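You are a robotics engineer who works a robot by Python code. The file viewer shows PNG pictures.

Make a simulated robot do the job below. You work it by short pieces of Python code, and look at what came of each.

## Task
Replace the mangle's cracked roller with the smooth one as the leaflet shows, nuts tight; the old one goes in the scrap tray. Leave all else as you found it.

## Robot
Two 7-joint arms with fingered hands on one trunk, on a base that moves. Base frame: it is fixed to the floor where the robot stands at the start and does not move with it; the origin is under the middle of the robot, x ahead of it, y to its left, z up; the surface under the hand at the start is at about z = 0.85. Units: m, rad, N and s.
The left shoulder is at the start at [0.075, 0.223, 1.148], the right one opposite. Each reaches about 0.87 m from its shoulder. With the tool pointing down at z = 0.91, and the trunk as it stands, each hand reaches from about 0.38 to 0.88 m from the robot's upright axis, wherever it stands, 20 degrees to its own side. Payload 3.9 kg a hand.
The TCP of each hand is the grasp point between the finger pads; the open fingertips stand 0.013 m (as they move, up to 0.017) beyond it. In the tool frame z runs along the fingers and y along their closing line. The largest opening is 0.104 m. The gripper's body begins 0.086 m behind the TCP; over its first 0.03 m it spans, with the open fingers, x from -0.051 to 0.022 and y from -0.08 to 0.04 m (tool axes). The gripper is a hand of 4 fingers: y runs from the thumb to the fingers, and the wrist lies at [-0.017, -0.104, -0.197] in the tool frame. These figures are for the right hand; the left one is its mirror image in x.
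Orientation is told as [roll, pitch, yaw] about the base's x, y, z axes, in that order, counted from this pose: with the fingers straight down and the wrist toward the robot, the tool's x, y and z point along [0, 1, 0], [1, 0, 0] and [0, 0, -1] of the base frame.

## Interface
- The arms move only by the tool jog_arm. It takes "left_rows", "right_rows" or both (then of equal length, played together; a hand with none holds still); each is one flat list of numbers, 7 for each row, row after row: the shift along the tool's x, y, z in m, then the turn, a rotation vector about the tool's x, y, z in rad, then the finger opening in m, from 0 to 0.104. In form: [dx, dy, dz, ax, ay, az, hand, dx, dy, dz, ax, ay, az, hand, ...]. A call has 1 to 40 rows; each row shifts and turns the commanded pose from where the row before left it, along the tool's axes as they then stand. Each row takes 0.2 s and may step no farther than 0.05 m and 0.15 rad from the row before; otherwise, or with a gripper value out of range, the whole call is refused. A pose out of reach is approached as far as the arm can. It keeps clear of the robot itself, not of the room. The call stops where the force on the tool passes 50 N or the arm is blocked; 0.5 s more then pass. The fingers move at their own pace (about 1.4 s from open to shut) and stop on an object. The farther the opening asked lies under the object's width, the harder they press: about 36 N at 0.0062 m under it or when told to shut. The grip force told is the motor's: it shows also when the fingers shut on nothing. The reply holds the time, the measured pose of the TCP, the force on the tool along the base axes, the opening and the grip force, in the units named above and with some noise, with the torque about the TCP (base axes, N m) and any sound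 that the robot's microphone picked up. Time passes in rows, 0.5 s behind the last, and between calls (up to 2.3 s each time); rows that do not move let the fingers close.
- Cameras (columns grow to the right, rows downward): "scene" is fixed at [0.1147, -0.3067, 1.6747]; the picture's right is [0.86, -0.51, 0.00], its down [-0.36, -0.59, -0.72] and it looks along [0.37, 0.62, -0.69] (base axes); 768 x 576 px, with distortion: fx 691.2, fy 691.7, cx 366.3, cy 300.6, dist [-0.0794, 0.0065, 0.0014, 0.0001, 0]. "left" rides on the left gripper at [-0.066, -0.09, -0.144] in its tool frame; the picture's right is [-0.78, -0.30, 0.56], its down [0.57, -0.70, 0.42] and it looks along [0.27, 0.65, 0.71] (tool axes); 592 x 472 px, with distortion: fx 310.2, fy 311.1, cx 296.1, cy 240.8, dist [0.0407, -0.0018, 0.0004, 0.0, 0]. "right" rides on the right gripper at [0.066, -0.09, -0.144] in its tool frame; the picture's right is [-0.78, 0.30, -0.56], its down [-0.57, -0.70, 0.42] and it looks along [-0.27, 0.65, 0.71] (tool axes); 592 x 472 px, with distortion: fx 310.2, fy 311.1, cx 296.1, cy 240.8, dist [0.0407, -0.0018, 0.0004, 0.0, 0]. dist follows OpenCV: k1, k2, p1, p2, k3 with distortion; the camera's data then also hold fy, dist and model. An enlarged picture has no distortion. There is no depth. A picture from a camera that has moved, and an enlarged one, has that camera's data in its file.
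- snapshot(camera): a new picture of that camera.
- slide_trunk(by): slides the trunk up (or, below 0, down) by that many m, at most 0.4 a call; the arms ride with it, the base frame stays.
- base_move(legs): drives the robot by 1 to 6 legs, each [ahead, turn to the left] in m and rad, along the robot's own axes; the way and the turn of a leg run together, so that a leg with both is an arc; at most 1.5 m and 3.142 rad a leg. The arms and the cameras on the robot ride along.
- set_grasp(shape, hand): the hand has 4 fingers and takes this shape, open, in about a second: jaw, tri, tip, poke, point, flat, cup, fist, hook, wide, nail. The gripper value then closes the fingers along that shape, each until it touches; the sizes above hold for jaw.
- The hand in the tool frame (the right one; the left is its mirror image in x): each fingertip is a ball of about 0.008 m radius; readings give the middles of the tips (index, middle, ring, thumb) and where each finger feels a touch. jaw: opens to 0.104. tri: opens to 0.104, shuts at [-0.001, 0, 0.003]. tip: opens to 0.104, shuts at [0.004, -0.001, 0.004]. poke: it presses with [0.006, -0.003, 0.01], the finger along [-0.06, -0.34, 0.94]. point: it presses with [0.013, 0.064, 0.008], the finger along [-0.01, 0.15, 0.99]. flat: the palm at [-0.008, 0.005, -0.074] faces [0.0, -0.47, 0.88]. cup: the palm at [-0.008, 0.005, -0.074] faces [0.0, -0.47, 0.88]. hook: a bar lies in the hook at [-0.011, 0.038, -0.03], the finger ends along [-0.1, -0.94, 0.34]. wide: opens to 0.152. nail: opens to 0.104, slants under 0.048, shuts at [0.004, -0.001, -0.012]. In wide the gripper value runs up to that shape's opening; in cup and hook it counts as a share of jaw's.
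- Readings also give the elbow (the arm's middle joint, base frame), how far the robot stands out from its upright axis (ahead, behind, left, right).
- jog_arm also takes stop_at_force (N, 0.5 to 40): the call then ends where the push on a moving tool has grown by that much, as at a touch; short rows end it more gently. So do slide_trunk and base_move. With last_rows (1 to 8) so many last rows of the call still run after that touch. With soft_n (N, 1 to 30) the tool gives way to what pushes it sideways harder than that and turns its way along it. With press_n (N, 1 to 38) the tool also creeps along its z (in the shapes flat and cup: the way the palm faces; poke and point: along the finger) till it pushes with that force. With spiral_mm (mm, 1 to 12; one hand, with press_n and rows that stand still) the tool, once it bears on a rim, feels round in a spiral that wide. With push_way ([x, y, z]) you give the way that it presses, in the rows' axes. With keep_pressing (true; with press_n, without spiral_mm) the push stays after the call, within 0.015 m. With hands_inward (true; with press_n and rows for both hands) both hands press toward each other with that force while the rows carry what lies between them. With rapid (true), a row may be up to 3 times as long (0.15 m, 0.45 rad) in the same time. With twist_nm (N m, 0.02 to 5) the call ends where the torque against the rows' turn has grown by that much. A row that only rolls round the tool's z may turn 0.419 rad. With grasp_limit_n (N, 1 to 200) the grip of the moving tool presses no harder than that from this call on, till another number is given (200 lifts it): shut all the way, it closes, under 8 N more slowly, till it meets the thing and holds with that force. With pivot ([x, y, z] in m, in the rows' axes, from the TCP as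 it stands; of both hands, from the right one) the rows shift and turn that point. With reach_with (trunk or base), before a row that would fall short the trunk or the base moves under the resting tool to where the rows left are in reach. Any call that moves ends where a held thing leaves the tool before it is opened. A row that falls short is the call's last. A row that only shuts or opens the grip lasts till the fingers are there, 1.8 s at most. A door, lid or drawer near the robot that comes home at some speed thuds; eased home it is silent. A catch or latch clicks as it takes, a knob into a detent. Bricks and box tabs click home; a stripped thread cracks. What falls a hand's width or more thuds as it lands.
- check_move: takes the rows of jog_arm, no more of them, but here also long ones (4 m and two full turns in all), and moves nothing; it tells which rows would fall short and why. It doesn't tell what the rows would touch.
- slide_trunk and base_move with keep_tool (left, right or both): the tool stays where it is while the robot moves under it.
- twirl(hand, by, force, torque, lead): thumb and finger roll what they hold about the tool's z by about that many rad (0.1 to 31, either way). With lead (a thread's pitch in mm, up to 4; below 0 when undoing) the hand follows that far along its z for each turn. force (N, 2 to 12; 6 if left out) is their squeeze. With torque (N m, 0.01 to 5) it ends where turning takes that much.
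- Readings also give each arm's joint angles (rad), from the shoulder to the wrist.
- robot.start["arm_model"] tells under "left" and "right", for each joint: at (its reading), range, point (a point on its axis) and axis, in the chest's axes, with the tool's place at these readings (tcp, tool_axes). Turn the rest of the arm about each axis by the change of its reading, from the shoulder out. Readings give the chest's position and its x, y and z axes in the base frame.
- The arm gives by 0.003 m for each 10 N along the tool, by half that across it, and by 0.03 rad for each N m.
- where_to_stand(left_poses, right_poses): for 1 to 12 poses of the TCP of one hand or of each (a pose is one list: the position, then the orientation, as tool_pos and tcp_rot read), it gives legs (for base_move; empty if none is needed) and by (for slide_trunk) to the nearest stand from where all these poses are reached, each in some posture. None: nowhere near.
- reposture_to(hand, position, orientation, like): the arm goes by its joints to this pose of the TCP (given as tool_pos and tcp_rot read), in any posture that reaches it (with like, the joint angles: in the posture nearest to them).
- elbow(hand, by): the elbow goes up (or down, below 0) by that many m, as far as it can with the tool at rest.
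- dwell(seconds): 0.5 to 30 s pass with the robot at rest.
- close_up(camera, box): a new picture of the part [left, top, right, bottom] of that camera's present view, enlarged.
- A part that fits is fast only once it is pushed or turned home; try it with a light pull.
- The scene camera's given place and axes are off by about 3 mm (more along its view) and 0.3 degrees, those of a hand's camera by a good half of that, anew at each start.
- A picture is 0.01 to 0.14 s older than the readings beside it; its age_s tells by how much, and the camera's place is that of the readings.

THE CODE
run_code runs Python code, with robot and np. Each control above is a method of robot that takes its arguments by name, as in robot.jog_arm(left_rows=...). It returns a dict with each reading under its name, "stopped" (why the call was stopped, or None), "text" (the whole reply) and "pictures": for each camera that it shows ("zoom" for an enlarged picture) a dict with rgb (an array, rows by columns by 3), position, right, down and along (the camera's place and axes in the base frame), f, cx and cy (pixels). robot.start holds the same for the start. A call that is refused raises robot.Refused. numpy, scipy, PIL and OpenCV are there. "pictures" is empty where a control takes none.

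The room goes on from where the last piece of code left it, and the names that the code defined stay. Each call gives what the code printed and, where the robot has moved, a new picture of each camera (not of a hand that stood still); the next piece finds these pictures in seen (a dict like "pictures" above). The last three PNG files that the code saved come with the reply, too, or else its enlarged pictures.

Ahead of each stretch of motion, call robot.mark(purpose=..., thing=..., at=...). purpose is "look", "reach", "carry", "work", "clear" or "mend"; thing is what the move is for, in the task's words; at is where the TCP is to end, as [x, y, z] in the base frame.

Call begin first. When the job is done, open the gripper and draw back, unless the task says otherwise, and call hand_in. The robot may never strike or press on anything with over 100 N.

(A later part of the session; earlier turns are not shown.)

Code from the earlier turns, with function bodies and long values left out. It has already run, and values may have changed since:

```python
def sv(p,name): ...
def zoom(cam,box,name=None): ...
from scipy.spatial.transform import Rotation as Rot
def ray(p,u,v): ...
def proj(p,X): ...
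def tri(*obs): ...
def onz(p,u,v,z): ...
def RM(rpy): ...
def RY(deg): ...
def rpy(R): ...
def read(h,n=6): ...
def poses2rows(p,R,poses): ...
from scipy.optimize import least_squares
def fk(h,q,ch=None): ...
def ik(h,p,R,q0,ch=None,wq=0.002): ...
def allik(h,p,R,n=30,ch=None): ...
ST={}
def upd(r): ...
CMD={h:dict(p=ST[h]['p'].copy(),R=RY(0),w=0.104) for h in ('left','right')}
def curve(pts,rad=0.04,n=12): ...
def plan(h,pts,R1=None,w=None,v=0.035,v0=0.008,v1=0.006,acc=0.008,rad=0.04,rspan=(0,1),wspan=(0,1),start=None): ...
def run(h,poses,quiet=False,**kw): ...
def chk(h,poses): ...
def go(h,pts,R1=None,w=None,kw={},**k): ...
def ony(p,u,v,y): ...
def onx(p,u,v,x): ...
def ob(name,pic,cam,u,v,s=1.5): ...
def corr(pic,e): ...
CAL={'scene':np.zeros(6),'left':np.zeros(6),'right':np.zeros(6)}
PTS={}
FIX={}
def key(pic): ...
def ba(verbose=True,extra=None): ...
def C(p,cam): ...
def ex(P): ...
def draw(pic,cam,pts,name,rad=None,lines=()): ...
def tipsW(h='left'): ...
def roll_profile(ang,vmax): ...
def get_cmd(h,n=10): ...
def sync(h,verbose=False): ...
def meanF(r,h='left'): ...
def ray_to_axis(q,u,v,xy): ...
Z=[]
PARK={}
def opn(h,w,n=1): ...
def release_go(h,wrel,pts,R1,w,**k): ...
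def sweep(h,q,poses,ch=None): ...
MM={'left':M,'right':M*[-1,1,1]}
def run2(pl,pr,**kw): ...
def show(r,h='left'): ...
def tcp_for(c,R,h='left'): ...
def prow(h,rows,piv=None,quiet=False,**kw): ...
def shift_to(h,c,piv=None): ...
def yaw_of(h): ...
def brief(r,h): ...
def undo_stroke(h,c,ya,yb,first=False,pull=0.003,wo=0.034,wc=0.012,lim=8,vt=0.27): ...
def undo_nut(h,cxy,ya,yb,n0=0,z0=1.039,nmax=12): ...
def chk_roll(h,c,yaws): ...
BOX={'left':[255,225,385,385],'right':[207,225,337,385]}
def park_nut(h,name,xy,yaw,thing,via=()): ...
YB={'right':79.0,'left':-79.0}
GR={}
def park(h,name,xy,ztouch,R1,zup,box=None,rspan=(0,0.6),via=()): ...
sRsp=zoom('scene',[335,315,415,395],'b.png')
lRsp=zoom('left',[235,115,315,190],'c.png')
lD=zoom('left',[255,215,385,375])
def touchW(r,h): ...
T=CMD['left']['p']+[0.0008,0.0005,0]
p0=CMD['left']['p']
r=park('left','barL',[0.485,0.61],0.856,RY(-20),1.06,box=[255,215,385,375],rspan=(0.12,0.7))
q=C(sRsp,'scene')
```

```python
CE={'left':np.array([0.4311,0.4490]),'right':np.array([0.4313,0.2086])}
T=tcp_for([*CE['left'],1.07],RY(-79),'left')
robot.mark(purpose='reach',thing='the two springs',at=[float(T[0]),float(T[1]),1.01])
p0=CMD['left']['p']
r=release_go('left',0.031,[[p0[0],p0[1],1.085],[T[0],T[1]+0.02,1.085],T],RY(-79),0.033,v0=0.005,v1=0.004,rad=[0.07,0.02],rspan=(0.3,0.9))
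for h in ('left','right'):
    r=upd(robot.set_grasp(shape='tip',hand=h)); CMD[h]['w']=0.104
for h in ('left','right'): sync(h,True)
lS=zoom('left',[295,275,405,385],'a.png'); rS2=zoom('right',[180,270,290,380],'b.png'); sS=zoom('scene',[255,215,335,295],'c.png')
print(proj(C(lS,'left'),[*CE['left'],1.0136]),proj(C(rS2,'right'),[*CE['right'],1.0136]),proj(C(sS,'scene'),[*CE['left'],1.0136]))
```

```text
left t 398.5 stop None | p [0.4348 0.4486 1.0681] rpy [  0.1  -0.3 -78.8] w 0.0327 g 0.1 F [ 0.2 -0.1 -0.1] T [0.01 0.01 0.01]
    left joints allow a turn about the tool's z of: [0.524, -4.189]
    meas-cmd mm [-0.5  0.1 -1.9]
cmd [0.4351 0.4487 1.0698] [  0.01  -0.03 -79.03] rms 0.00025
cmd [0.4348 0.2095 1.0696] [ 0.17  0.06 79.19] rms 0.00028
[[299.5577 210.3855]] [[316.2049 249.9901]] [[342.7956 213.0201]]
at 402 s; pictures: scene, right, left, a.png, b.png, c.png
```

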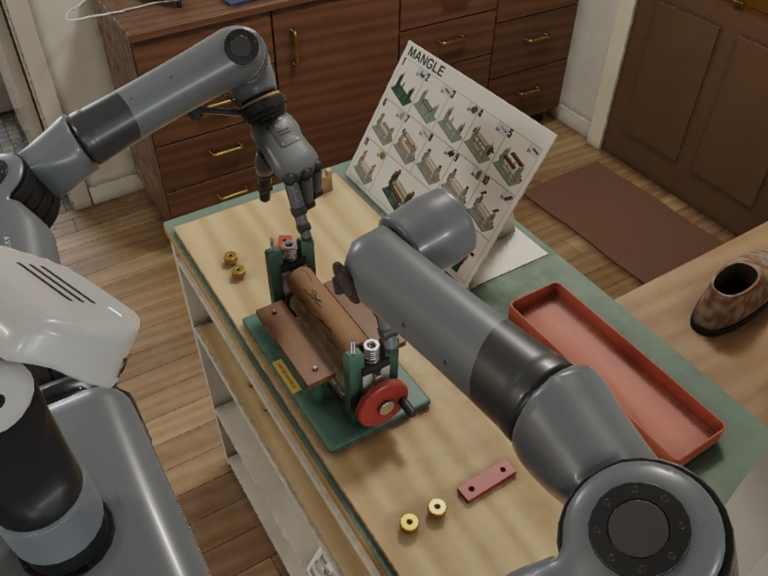

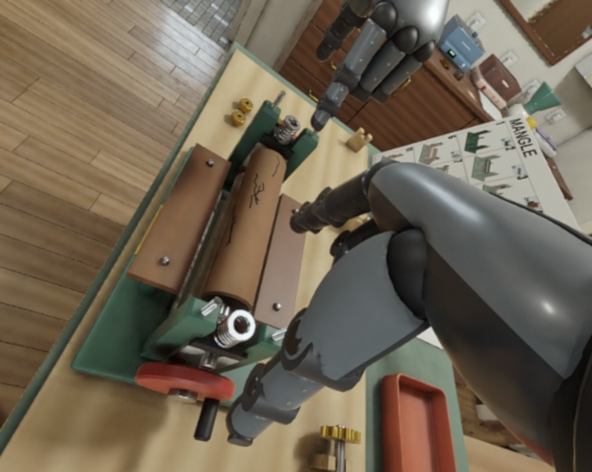

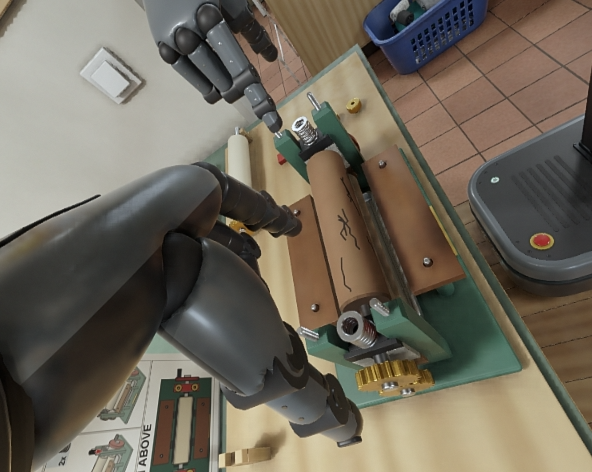

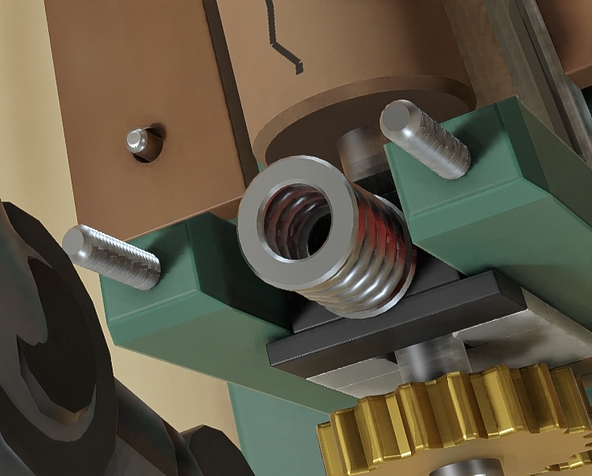

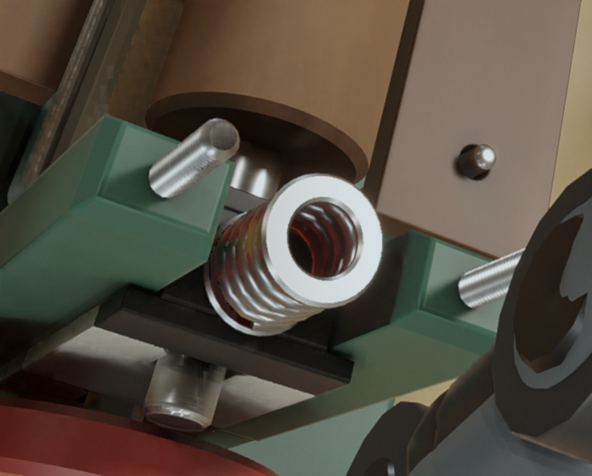

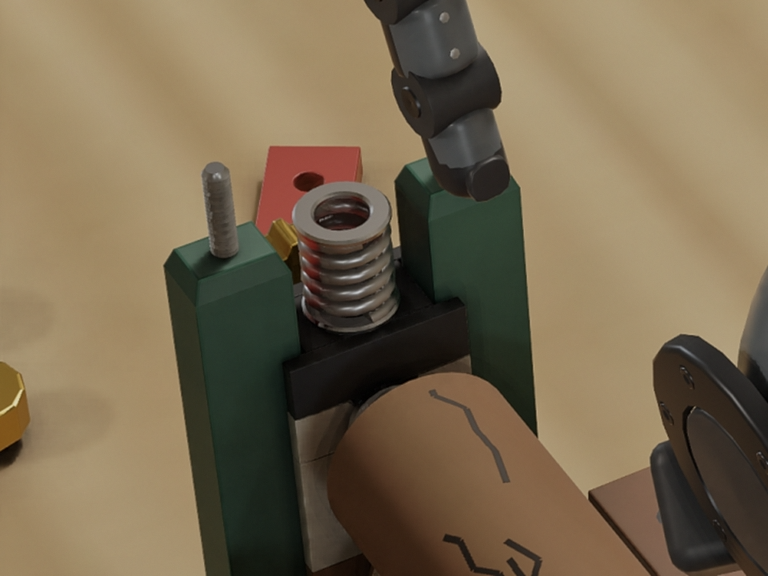

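```python
ps={}
for h in ('left','right'):
    T=tcp_for([*CE[h],1.0105],RY(YB[h]),h)
    ps[h]=plan(h,[T],RY(YB[h]),0.033,v=0.005,v0=0.002,v1=0.003,wspan=(0,0.03))
r=run2(ps['left'],ps['right'],stop_at_force=3)
lD=zoom('left',BOX['left'],'a.png'); rD=zoom('right',BOX['right'],'b.png')
print(tipsW('left'),tipsW('right'))
```

```text
left t 407.3 stop None | p [0.4356 0.4487 1.0107] rpy [  0.1  -0.3 -79. ] w 0.0336 g 0.1 F [0.5 0.4 0. ] T [-0.04  0.    0.02]
    left joints allow a turn about the tool's z of: [0.873, -4.014]
    meas-cmd mm [0.3 0.2 0.2]
right t 407.3 stop None | p [0.4352 0.2084 1.0105] rpy [ 0.2  0.1 79.2] w 0.0341 g 0.1 F [ 0.1  0.4 -0.4] T [-0.01  0.    0.02]
    right joints allow a turn about the tool's z of: [1.571, -1.745]
    meas-cmd mm [-0.3 -0.7  0. ]
[[0.43   0.424  1.0065]
 [0.4305 0.4747 1.0071]] [[0.4311 0.2327 1.0063]
 [0.4305 0.1831 1.0073]]
at 407 s; pictures: scene, right, left, a.png, b.png
```

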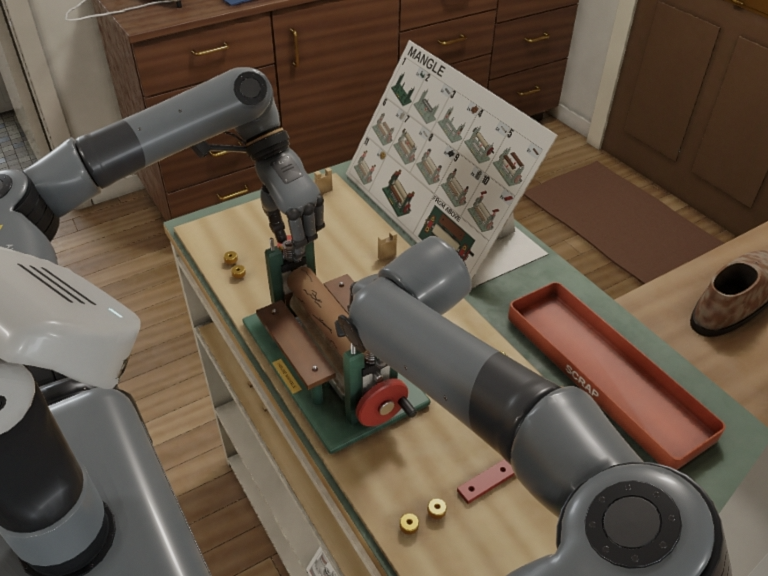

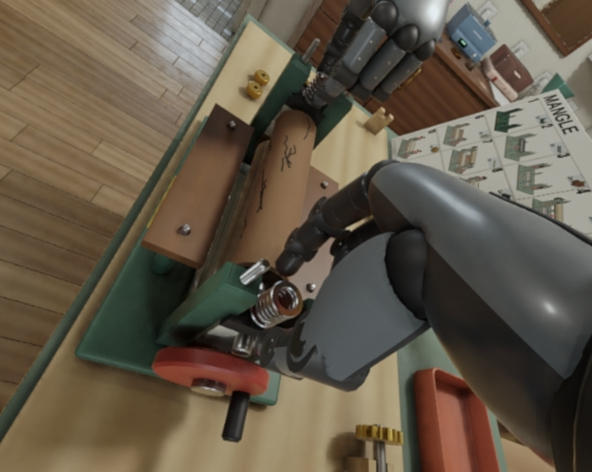

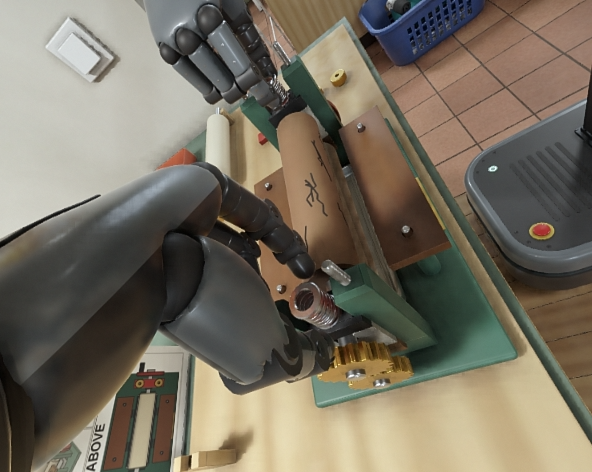

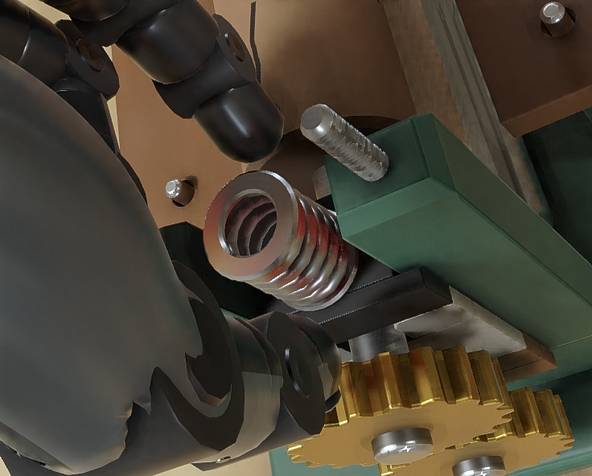

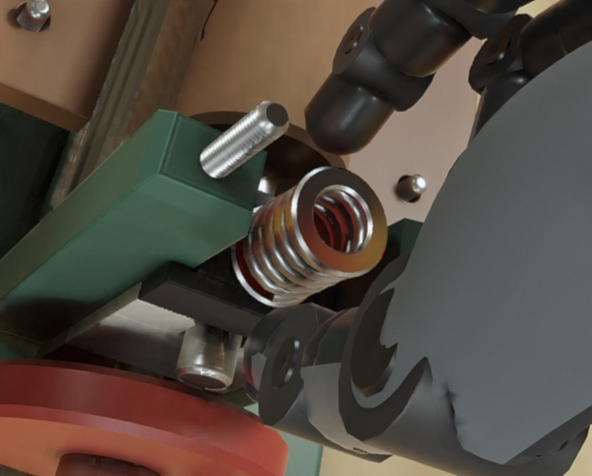

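```python
r=run2(opn('left',0.008,3),opn('right',0.008,3),grasp_limit_n=7)
for h,n in (('left','spL'),('right','spR')):
    print(touchW(r,h)); assert len(touchW(r,h))==2
    GR[n]=dict(p=ST[h]['p'].copy(),R=ST[h]['R'].copy(),cmd=CMD[h]['p'].copy(),pic=zoom(h,BOX[h]))
robot.mark(purpose='carry',thing='the two springs',at=[0.40,0.70,0.882])
ps={h:plan(h,[CMD[h]['p']+[0,0,0.035]],v=0.006,v0=0.002,v1=0.005) for h in ('left','right')}
r=run2(ps['left'],ps['right'],stop_at_force=5)
lD=zoom('left',[255,225,405,385],'a.png'); rD=zoom('right',[187,225,337,385],'b.png'); zoom('scene',[255,205,335,285],'c.png')
```

```text
left t 408.8 stop None | p [0.4356 0.4486 1.0108] rpy [  0.1  -0.3 -78.8] w 0.0181 g 6.7 F [ 0.   0.2 -0.8] T [-0.02  0.    0.  ]
    left_mean force: [0.02, 0.07, 0.2] | left_touch: [[-0.0057, 0.0101, 0.0043], -, -, [-0.0023, -0.011, 0.0036]] | left joints allow a turn about the tool's z of: [0.873, -4.014]
    meas-cmd mm [0.3 0.1 0.3]
right t 408.8 stop None | p [0.4353 0.2086 1.0103] rpy [ 0.2  0.1 79.2] w 0.018 g 6.7 F [-0.2  0.5  0.4] T [-0.03  0.05 -0.04]
    right_mean force: [-0.05, -0.08, -0.01] | right_touch: [[0.0043, 0.0102, 0.0042], -, -, [0.0003, -0.0103, 0.0026]] | right joints allow a turn about the tool's z of: [1.571, -1.745]
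    meas-cmd mm [-0.2 -0.5 -0.2]
[[0.432  0.4376 1.0065]
 [0.4312 0.4589 1.0071]]
[[0.433  0.2194 1.0061]
 [0.4331 0.1985 1.0077]]
left t 410.8 stop None | p [0.4341 0.448  1.0461] rpy [  0.1  -0.3 -78.8] w 0.0181 g 6.6 F [-0.8 -0.8 -1. ] T [ 0.01  0.02 -0.01]
    left_touch: [[-0.0065, 0.0097, 0.0039], -, -, [-0.0018, -0.0106, 0.0035]] | left joints allow a turn about the tool's z of: [0.698, -4.189]
    meas-cmd mm [-1.2 -0.5  0.6]
right t 410.8 stop None | p [0.4377 0.2091 1.045 ] rpy [ 0.2  0.1 79.2] w 0.018 g 6.7 F [ 0.  -1.5  0. ] T [ 0.03  0.   -0.04]
    right_touch: [[0.0067, 0.0109, 0.0042], -, -, [0.0013, -0.0097, 0.0029]] | right joints allow a turn about the tool's z of: [1.571, -1.571]
    meas-cmd mm [ 2.2 -0.  -0.5]
at 411 s; pictures: scene, right, left, a.png, b.png, c.png
```

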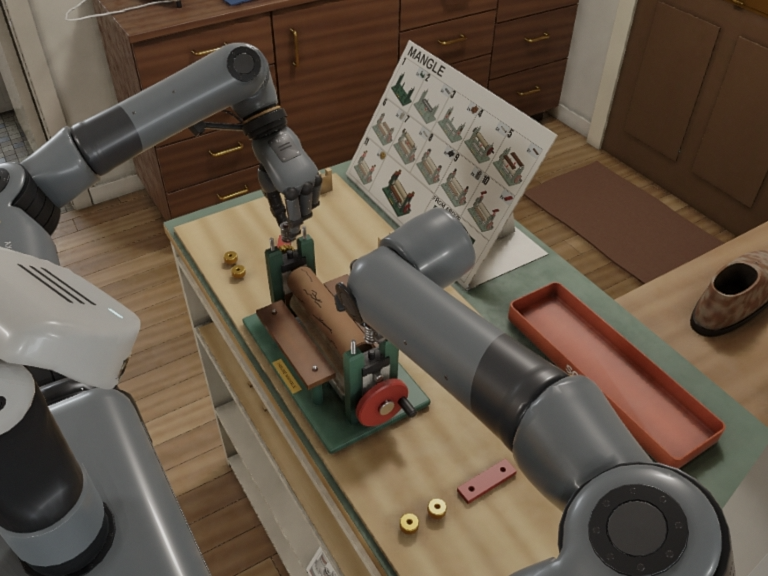

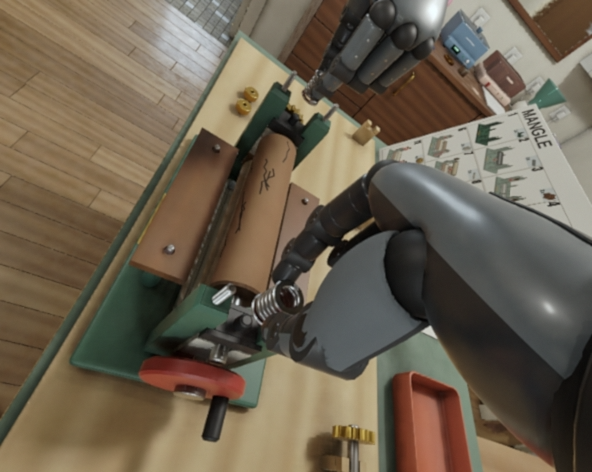

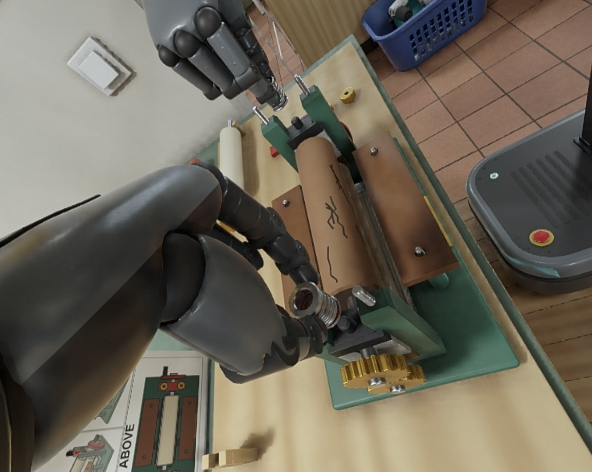

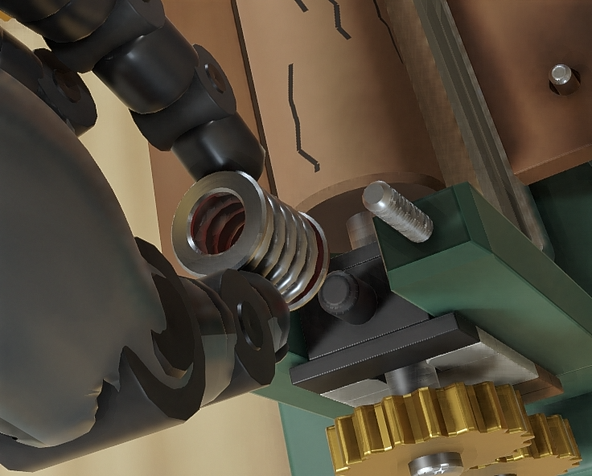

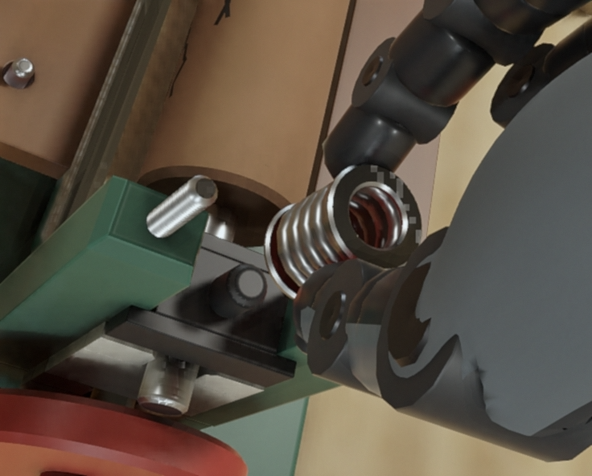

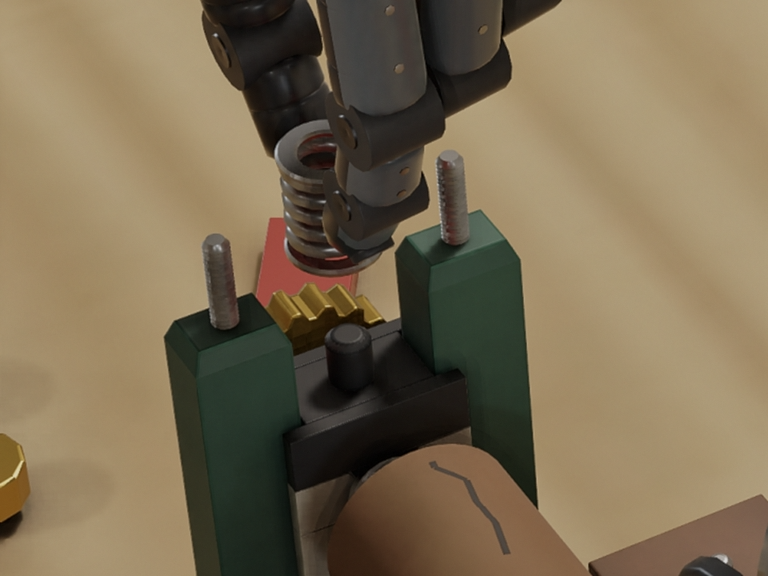

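```python
def park2(names,xy,ztouch,yaws,zup,boxes=BOX):
    ps={}
    for h in ('left','right'):
        p0=CMD[h]['p']
        ps[h]=plan(h,[[p0[0],p0[1],zup],[*xy[h],zup],[*xy[h],ztouch+0.006]],RY(yaws[h]),v0=0.005,v1=0.004,rad=[0.015,0.06],rspan=(0.15,0.7))
    r=run2(ps['left'],ps['right'])
    if r['stopped']: return r
    for h in ('left','right'):
        r=go(h,[[*xy[h],ztouch-0.006]],v=0.002,v0=0.002,v1=0.002,kw=dict(stop_at_force=1.5)); sync(h,True)
        PARK[names[h]]=dict(p=ST[h]['p'].copy(),cmd=CMD[h]['p'].copy(),R=CMD[h]['R'].copy(),pic=zoom(h,boxes[h],'a.png' if h=='left' else 'b.png'))
    return r
r=park2({'left':'spL','right':'spR'},{'left':[0.395,0.70],'right':[0.40,-0.045]},0.881,{'left':-15,'right':79},1.075)
```

```text
left t 414.7 stop None | p [0.3956 0.6998 0.886 ] rpy [ -0.1   0.1 -15.2] w 0.0181 g 6.6 F [ 0.8  0.5 -0.1] T [0.02 0.   0.01]
    left_touch: [[-0.0061, 0.0105, 0.0042], -, -, [-0.0025, -0.0103, 0.003]] | left joints allow a turn about the tool's z of: [0.698, -3.491]
    meas-cmd mm [ 0.6 -0.2 -1. ]
right t 414.7 stop None | p [ 0.3993 -0.0443  0.8867] rpy [ 0.2  0.1 79.2] w 0.0191 g 2.7 F [ 0.2 -0.9 -0.1] T [ 0.01  0.   -0.01]
    right_touch: [[0.0063, 0.0094, 0.0042], -, -, [0.0014, -0.0121, 0.0036]] | right joints allow a turn about the tool's z of: [0.175, -3.491]
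    meas-cmd mm [-0.7  0.7 -0.3]
left t 416.1 stop stopped in row 5 (left hand): the force on the tool changed by as much as was asked; the commanded pose now lies on the row's line, as far along as the tool got | p [0.3944 0.7004 0.8824] rpy [ -0.1   0.1 -15.2] w 0.018 g 7.4 F [0.8 0.3 0.6] T [ 0.01 -0.03 -0.02]
    left_touch: [[-0.0053, 0.0101, 0.0035], -, -, [-0.0026, -0.0109, 0.0019]] | left joints allow a turn about the tool's z of: [0.698, -3.491]
    meas-cmd mm [0. 0. 0.]
cmd [0.3949 0.7003 0.8827] [ -0.02  -0.02 -15.07] rms 0.00027
right t 417.6 stop stopped in row 5 (right hand): the force on the tool changed by as much as was asked; the commanded pose now lies on the row's line, as far along as the tool got | p [ 0.4014 -0.045   0.8805] rpy [ 0.2  0.1 79.2] w 0.0195 g 3.4 F [-0.1 -1.   0.5] T [0.01 0.02 0.01]
    right_touch: [[0.0052, 0.0095, 0.0041], -, -, [0.0008, -0.0104, 0.0026]] | right joints allow a turn about the tool's z of: [0.175, -3.491]
    meas-cmd mm [0. 0. 0.]
cmd [ 0.4007 -0.0449  0.882 ] [ 0.16  0.07 79.19] rms 0.00025
at 418 s; pictures: scene, right, left, a.png, b.png
```

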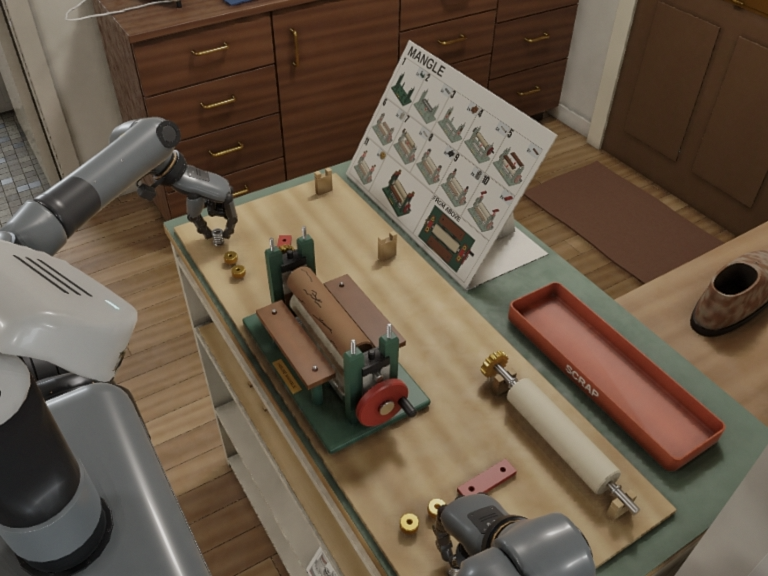

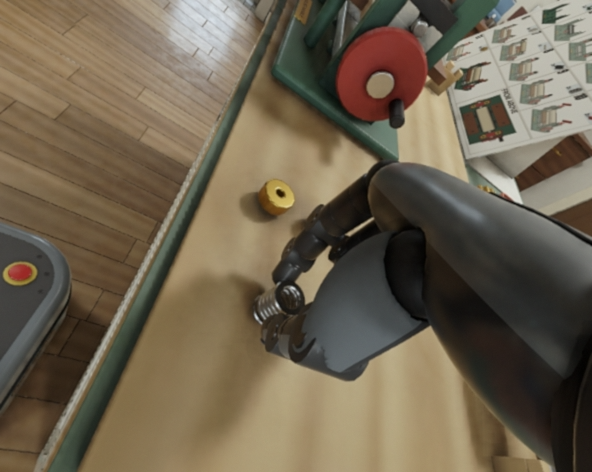

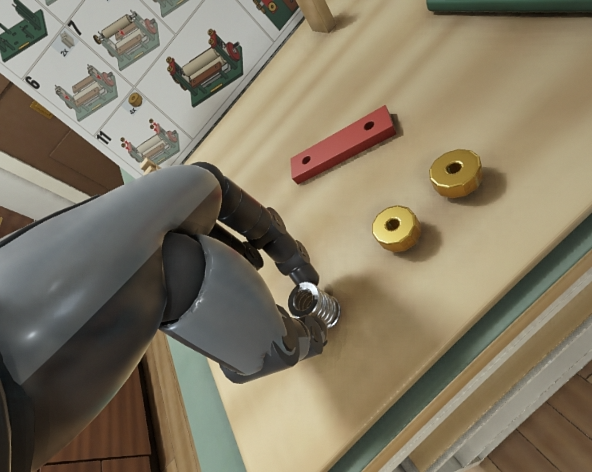

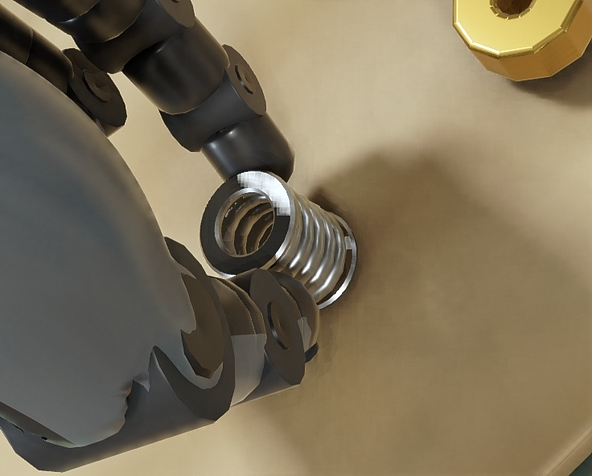

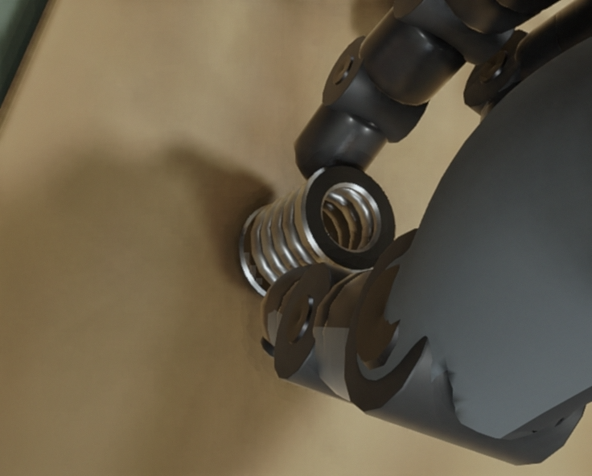

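```python
sCL=zoom('scene',[255,222,335,302],'a.png'); sCR=zoom('scene',[335,320,415,400],'b.png'); sOld=zoom('scene',[255,230,425,400],'c.png')
```

```text
at 418 s; pictures: a.png, b.png, c.png
```

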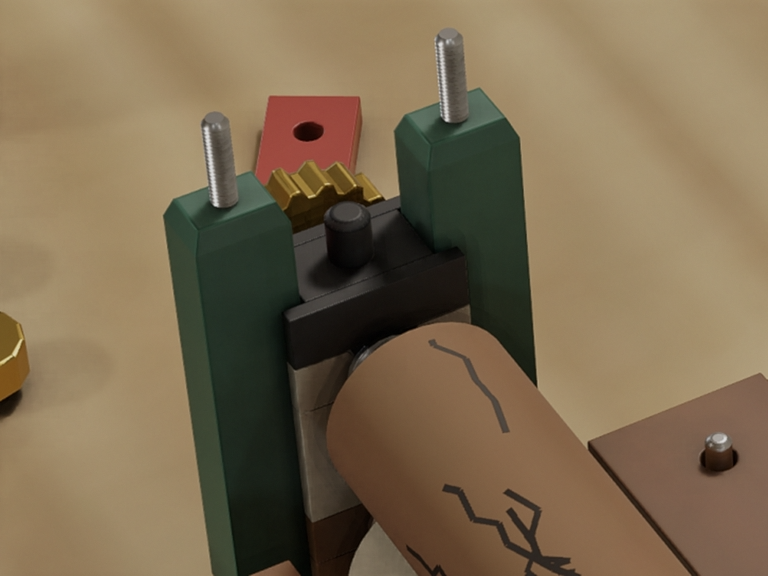

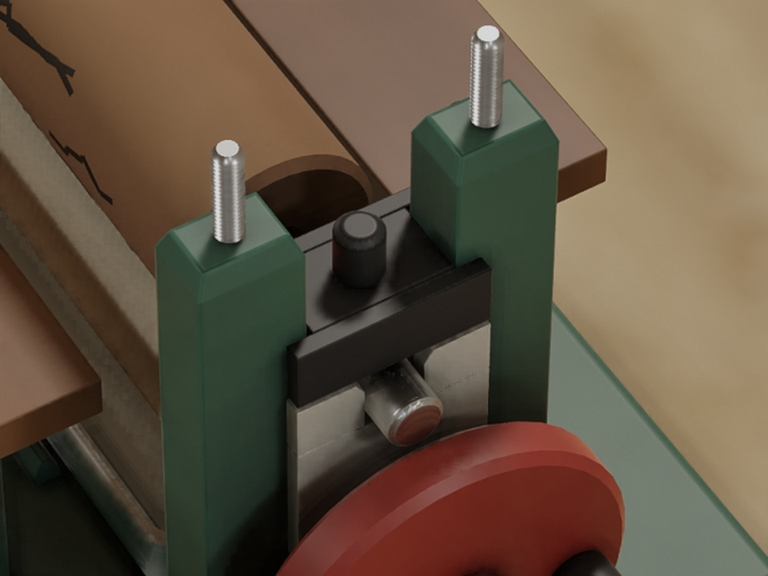

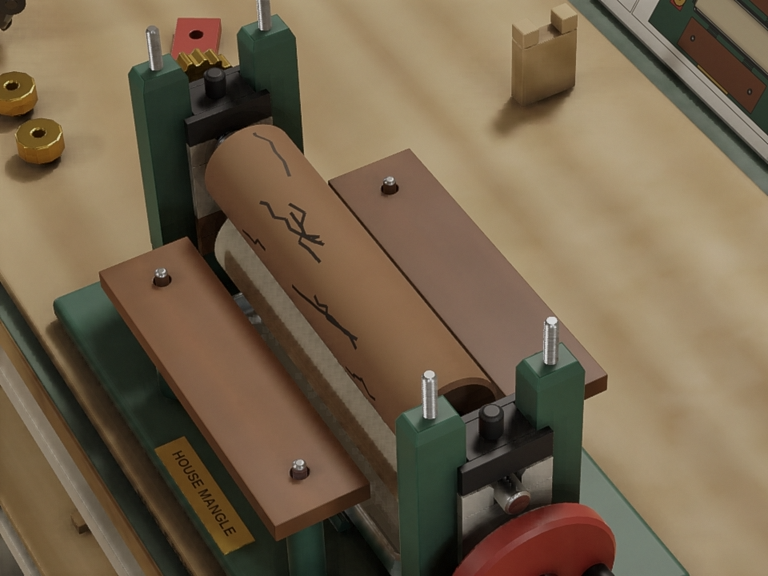

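```python
ob('sLn',sCL,'scene',215,118,2);ob('sLf',sCL,'scene',449,33,2);ob('sLn',lS,'left',395,117,2);ob('sLf',lS,'left',74,240,2)
ob('sRn',rS2,'right',223,135,2);ob('spR',rS2,'right',323,241,2)
ob('spL',lS,'left',298,223,2);ob('spL',sS,'scene',341,212,2)
ob('pegL',sCL,'scene',347,213,2);ob('pegL',lD,'left',336,290,2.5);ob('sLn',lD,'left',375,194,2)
ob('pegR',sCR,'scene',360,224,2);ob('pegR',rD,'right',251,283,2.5);ob('sRn',rD,'right',205,189,2)
def ex(P):
    out=[]
    for g,s in ((('nLn','nLf','nRn','nRf'),.0002),(('bLon','bLin','bRon','bRin'),.0003),(('sLn','sLf','sRn','sRf'),.0002)):
        z=np.array([P[n][2] for n in g]); out+=list((z-z.mean())/s)
    for k in ('Ln','Lf','Rn','Rf'): out+=list((P['s'+k][:2]-P['n'+k][:2])/0.0002)
    return np.array(out)
ba(False,extra=ex)
for n in ('sLn','sLf','sRn','sRf','spL','spR','pegL','pegR'): print(n,PTS[n])
print(CAL)
q=C(sCR,'scene'); print('peg base',ray_to_axis(q,360,270,PTS['pegR'][:2]),[onz(q,*uv,0.9995) for uv in [(333,240),(386,240)]])
print('shaft end',ony(q,416,422,0.1855),[ony(q,*uv,0.1855) for uv in [(389,436),(443,407)]])
print('slot',[ony(q,*uv,0.1935) for uv in [(357,382),(364,394),(364,447),(423,370),(432,349)]])
print('posts',[ony(q,*uv,0.1985) for uv in [(200,305),(304,262),(457,185),(558,141)]])
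```

```text
sLn [0.4043 0.4491 1.0373]
sLf [0.4581 0.4492 1.0373]
sRn [0.4044 0.2091 1.0373]
sRf [0.4583 0.2089 1.0374]
spL [0.4311 0.4498 1.0138]
spR [0.4313 0.2089 1.0142]
pegL [0.4311 0.4491 1.0002]
pegR [0.433  0.2111 0.9987]
{'scene': array([ 0.001 ,  0.0004, -0.0026, -0.001 , -0.0007,  0.0021]), 'left': array([-0.0009, -0.0007,  0.0013, -0.0005, -0.0006, -0.0007]), 'right': array([ 0.0011,  0.0006,  0.0033, -0.0022,  0.0008,  0.0004])}
peg base [0.433  0.2111 0.9861] [array([0.4264, 0.2097, 0.9995]), array([0.4346, 0.2047, 0.9995])]
shaft end [0.4295 0.1855 0.971 ] [array([0.4237, 0.1855, 0.9706]), array([0.4354, 0.1855, 0.9716])]
slot [array([0.4217, 0.1935, 0.9789]), array([0.4232, 0.1935, 0.9746]), array([0.4233, 0.1935, 0.9594]), array([0.436 , 0.1935, 0.9736]), array([0.4379, 0.1935, 0.9784])]
posts [array([0.3923, 0.1985, 1.0128]), array([0.4136, 0.1985, 1.0117]), array([0.4457, 0.1985, 1.0139]), array([0.4674, 0.1985, 1.0135])]
at 418 s; pictures: none, as the robot has not moved
```

```python
MP={h:MM[h]+[0,0,0.0035] for h in MM}  # middle of the two tips
RC={h:Rot.from_euler('y',-10,degrees=True).as_matrix()@RY(YB[h]) for h in MM}
CE={'left':np.array([0.4311,0.4491]),'right':np.array([0.4313,0.2089])}
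def tip_at(h,c,R): return np.array(c,float)-R@MP[h]
robot.mark(purpose='reach',thing='the two black caps',at=[0.434,0.449,1.002])
ps={}
for h in ('left','right'):
    p0=CMD[h]['p']; st=dict(CMD[h]); st['w']=0.034; T=tip_at(h,[*CE[h],1.016],RC[h])
    ps[h]=opn(h,0.034,2)+plan(h,[[p0[0],p0[1],1.085],[T[0],T[1],1.085],T],RC[h],0.019,start=st,v0=0.005,v1=0.003,rad=[0.07,0.025],rspan=(0.25,0.8),wspan=(0.25,0.6))
r=run2(ps['left'],ps['right'])
lD=zoom('left',[255,225,405,385]); rD=zoom('right',[187,225,337,385]); sD=zoom('scene',[255,205,335,285],'c.png')
draw(lD,'left',[[*CE['left'],1.001],PTS['sLn']]+list(tipsW('left')),'a.png'); draw(rD,'right',[[*CE['right'],1.001],PTS['sRn']]+list(tipsW('right')),'b.png'); print(tipsW('left'),tipsW('right'))
```

```text
left t 423.3 stop None | p [0.4344 0.4501 1.0209] rpy [  9.3  -2.3 -79.4] w 0.0156 g 0.0 F [ 0.5  1.  -0.6] T [ 0.03 -0.02 -0.02]
    left joints allow a turn about the tool's z of: [2.094, -4.014]
    meas-cmd mm [-0.2  1.5  0.7]
right t 423.3 stop None | p [0.4353 0.2099 1.0197] rpy [-9.8 -2.1 79.4] w 0.0179 g 0.0 F [-0.5 -0.7 -0.2] T [ 0.01  0.01 -0.02]
    right joints allow a turn about the tool's z of: [2.094, -1.92]
    meas-cmd mm [ 0.5  0.5 -0.5]
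[[0.4309 0.4326 1.0155]
 [0.4314 0.4682 1.017 ]] [[0.4319 0.228  1.0151]
 [0.4325 0.192  1.0161]]
at 423 s; pictures: scene, right, left, c.png, a.png, b.png
```

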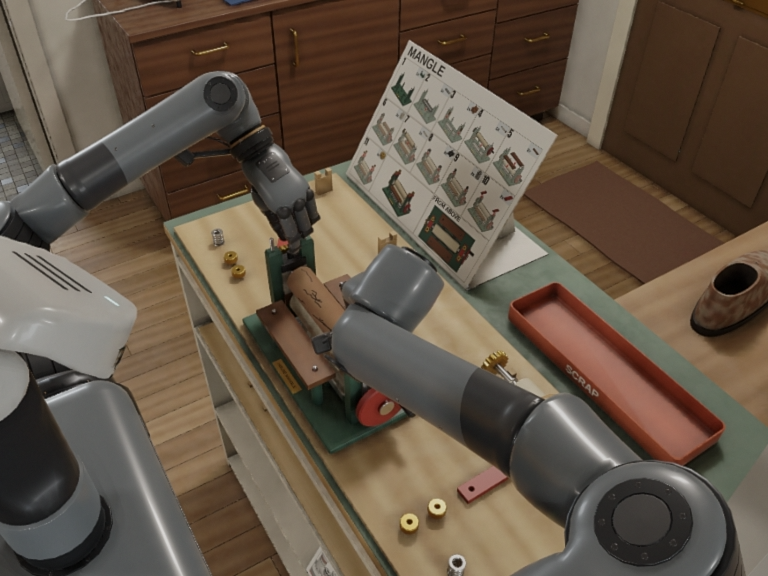

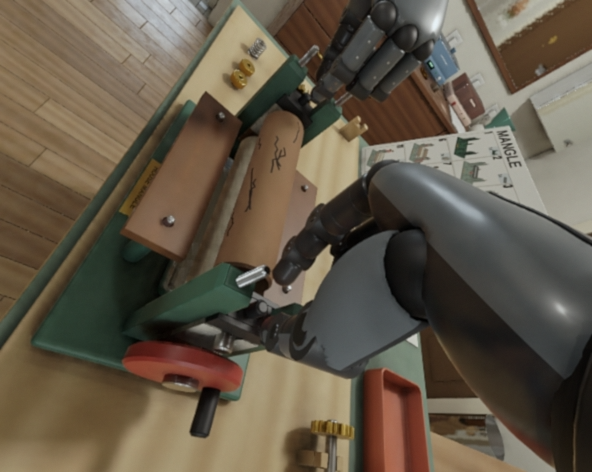

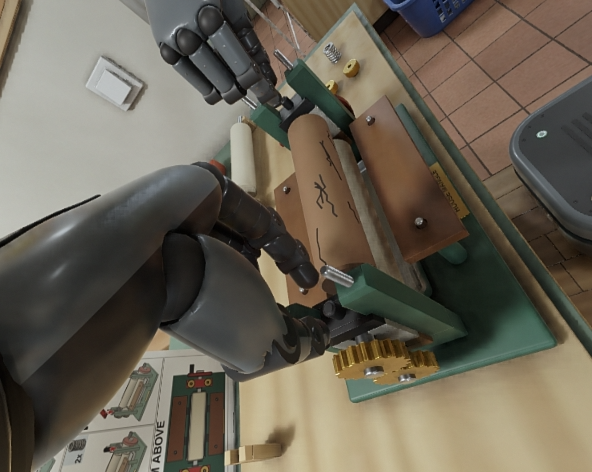

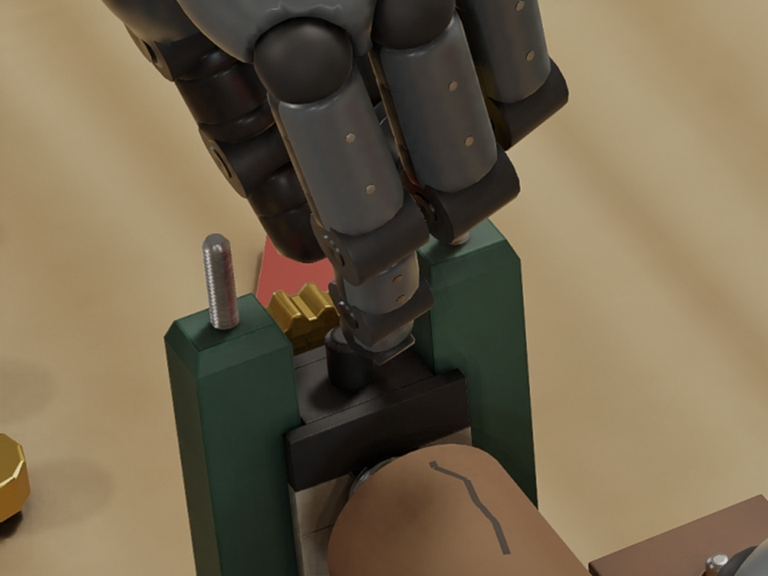

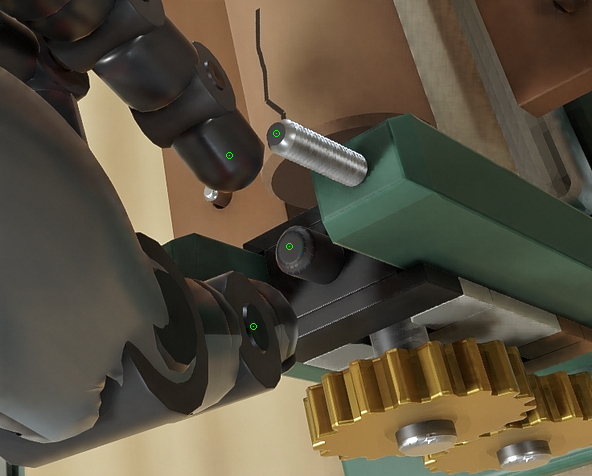

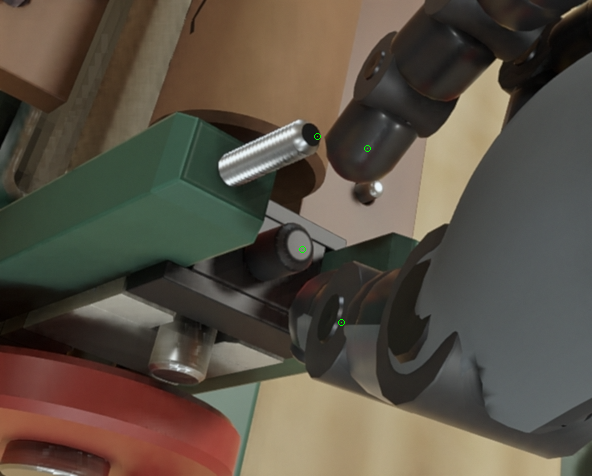

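```python
CAMT={'left':dict(position=np.array([-0.066,-0.09,-0.144])),'right':dict(position=np.array([0.066,-0.09,-0.144]))}
def toolcam(pic,h):
    # camera pose in the tool frame, from a picture taken at the present readings
    q=dict(pic); R=ST[h]['R']; q['position']=R.T@(np.array(pic['position'])-ST[h]['p'])
    for k in ('right','down','along'): q[k]=R.T@np.array(pic[k])
    return q
for h,pic in (('left',lD),('right',rD)):
    q=toolcam(pic,h); print(h,q['position'],q['right'],q['down'],q['along'],ST[h]['p'])
for h in ('left','right'):
    q=toolcam(robot.start['pictures'][h],h) if False else None
    s=robot.start; R=RM(s[h+'_tcp_rot']); p=np.array(s[h+'_tool_pos']); c=s['pictures'][h]
    print(h,R.T@(c['position']-p),R.T@c['right'],R.T@c['down'],R.T@c['along'])
```

```text
left [-0.0656 -0.0895 -0.1425] [-0.7747 -0.2963  0.5586] [ 0.5731 -0.7023  0.4223] [0.2672 0.6472 0.714 ] [0.4344 0.4501 1.0209]
right [ 0.0668 -0.0906 -0.1445] [-0.7755  0.2964 -0.5574] [-0.5729 -0.7012  0.4243] [-0.2651  0.6483  0.7137] [0.4353 0.2099 1.0197]
left [-0.0652 -0.0874 -0.1427] [-0.7751 -0.298   0.5572] [ 0.5735 -0.7019  0.4223] [0.2652 0.6469 0.7149]
right [ 0.0672 -0.0896 -0.1433] [-0.7756  0.2949 -0.558 ] [-0.5728 -0.7002  0.4261] [-0.265   0.6502  0.712 ]
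at 423 s; pictures: none, as the robot has not moved
```

```python
def camT(pic,h):
    s=-1 if h=='left' else 1
    q=dict(pic); q['position']=np.array([s*0.066,-0.09,-0.144]); q['right']=np.array([-0.7753,s*0.2964,-s*0.5578]); q['down']=np.array([-s*0.5731,-0.7014,0.4238]); q['along']=np.array([-s*0.2656,0.6483,0.7136])
    return corr(q,CAL[h])
def camW(pic,h,p,R):
    q=camT(pic,h); q['position']=p+R@q['position']
    for k in ('right','down','along'): q[k]=R@q[k]
    return q
def locate(pic,h,pts,uvs,R=None,p0=None,sz=0.0006):
    R=CMD[h]['R'] if R is None else R; p0=CMD[h]['p'] if p0 is None else p0
    f=lambda x: np.r_[(proj(camW(pic,h,x,R),pts)-np.array(uvs)).ravel()/1.5,(x-p0)/[0.003,0.003,sz]]
    s=least_squares(f,p0,x_scale=1e-3); return s.x,s.fun[:-3].round(1)
print('nut in left',onz(camT(Z[-1],'left'),253,231,-0.003),onz(camT(PARK['nLf']['pic0'],'left'),253,227,-0.003))
print('nut in right',onz(camT(PARK['nRn']['pic'],'right'),338,227,-0.003),onz(camT(PARK['nRf']['pic'],'right'),335,228,-0.003))
print('spring',onz(camT(PARK['spL']['pic'],'left'),245,223,-0.0035),onz(camT(PARK['spR']['pic'],'right'),350,217,-0.0035))
for h,pic,n,uv in (('left',lD,'sLn',[(275,134),(291,249)]),('right',rD,'sRn',[(311,135),(298,244)])):
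    p,res=locate(pic,h,[PTS[n],[*CE[h],1.001]],uv); print(h,p,res,'cmd',CMD[h]['p'],'d',((p-CMD[h]['p'])*1000).round(1))
```

```text
nut in left [-0.0039 -0.0018 -0.003 ] [-0.0042 -0.0011 -0.003 ]
nut in right [ 0.0037 -0.0022 -0.003 ] [ 0.0041 -0.0027 -0.003 ]
spring [-0.0032  0.0003 -0.0035] [ 0.0023  0.0007 -0.0035]
left [0.4352 0.4499 1.0198] [ 0.6  1.3 -0.5 -1.5] cmd [0.4346 0.4486 1.0202] d [ 0.6  1.3 -0.3]
right [0.4351 0.209  1.0205] [ 0.2 -1.2 -0.1  1.5] cmd [0.4348 0.2094 1.0202] d [ 0.3 -0.4  0.3]
at 423 s; pictures: none, as the robot has not moved
```

```python
OFF={'left':np.array([-0.0003,-0.0006,0]),'right':np.array([-0.0002,0.0002,0])}
ps={h:plan(h,[tip_at(h,np.array([*CE[h],0.9982])+OFF[h],RC[h])],v=0.004,v0=0.003,v1=0.002) for h in ('left','right')}
r=run2(ps['left'],ps['right'],stop_at_force=2)
print(tipsW('left'),tipsW('right'))
lD=zoom('left',BOX['left'],'a.png'); rD=zoom('right',BOX['right'],'b.png'); zoom('scene',[255,215,335,295],'c.png')
```

```text
left t 424.6 stop None | p [0.4342 0.4492 1.0036] rpy [  9.5  -2.3 -79.4] w 0.0156 g 0.0 F [-0.4 -0.1  0. ] T [-0.02  0.02  0.03]
    left joints allow a turn about the tool's z of: [2.094, -4.014]
    meas-cmd mm [-0.1  1.2  1.2]
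right t 424.6 stop None | p [0.4343 0.2101 1.0029] rpy [-9.9 -2.  79.4] w 0.0179 g 0.1 F [-1.  -0.1  0.8] T [-0.01  0.01 -0.01]
    right_touch: [-, -, [-0.0289, 0.006, -0.0293], -] | right joints allow a turn about the tool's z of: [2.269, -1.92]
    meas-cmd mm [-0.3  0.5  0.5]
[[0.4307 0.4317 0.9982]
 [0.4312 0.4673 0.9997]] [[0.4309 0.2282 0.9983]
 [0.4315 0.1922 0.9993]]
at 425 s; pictures: scene, right, left, a.png, b.png, c.png
```

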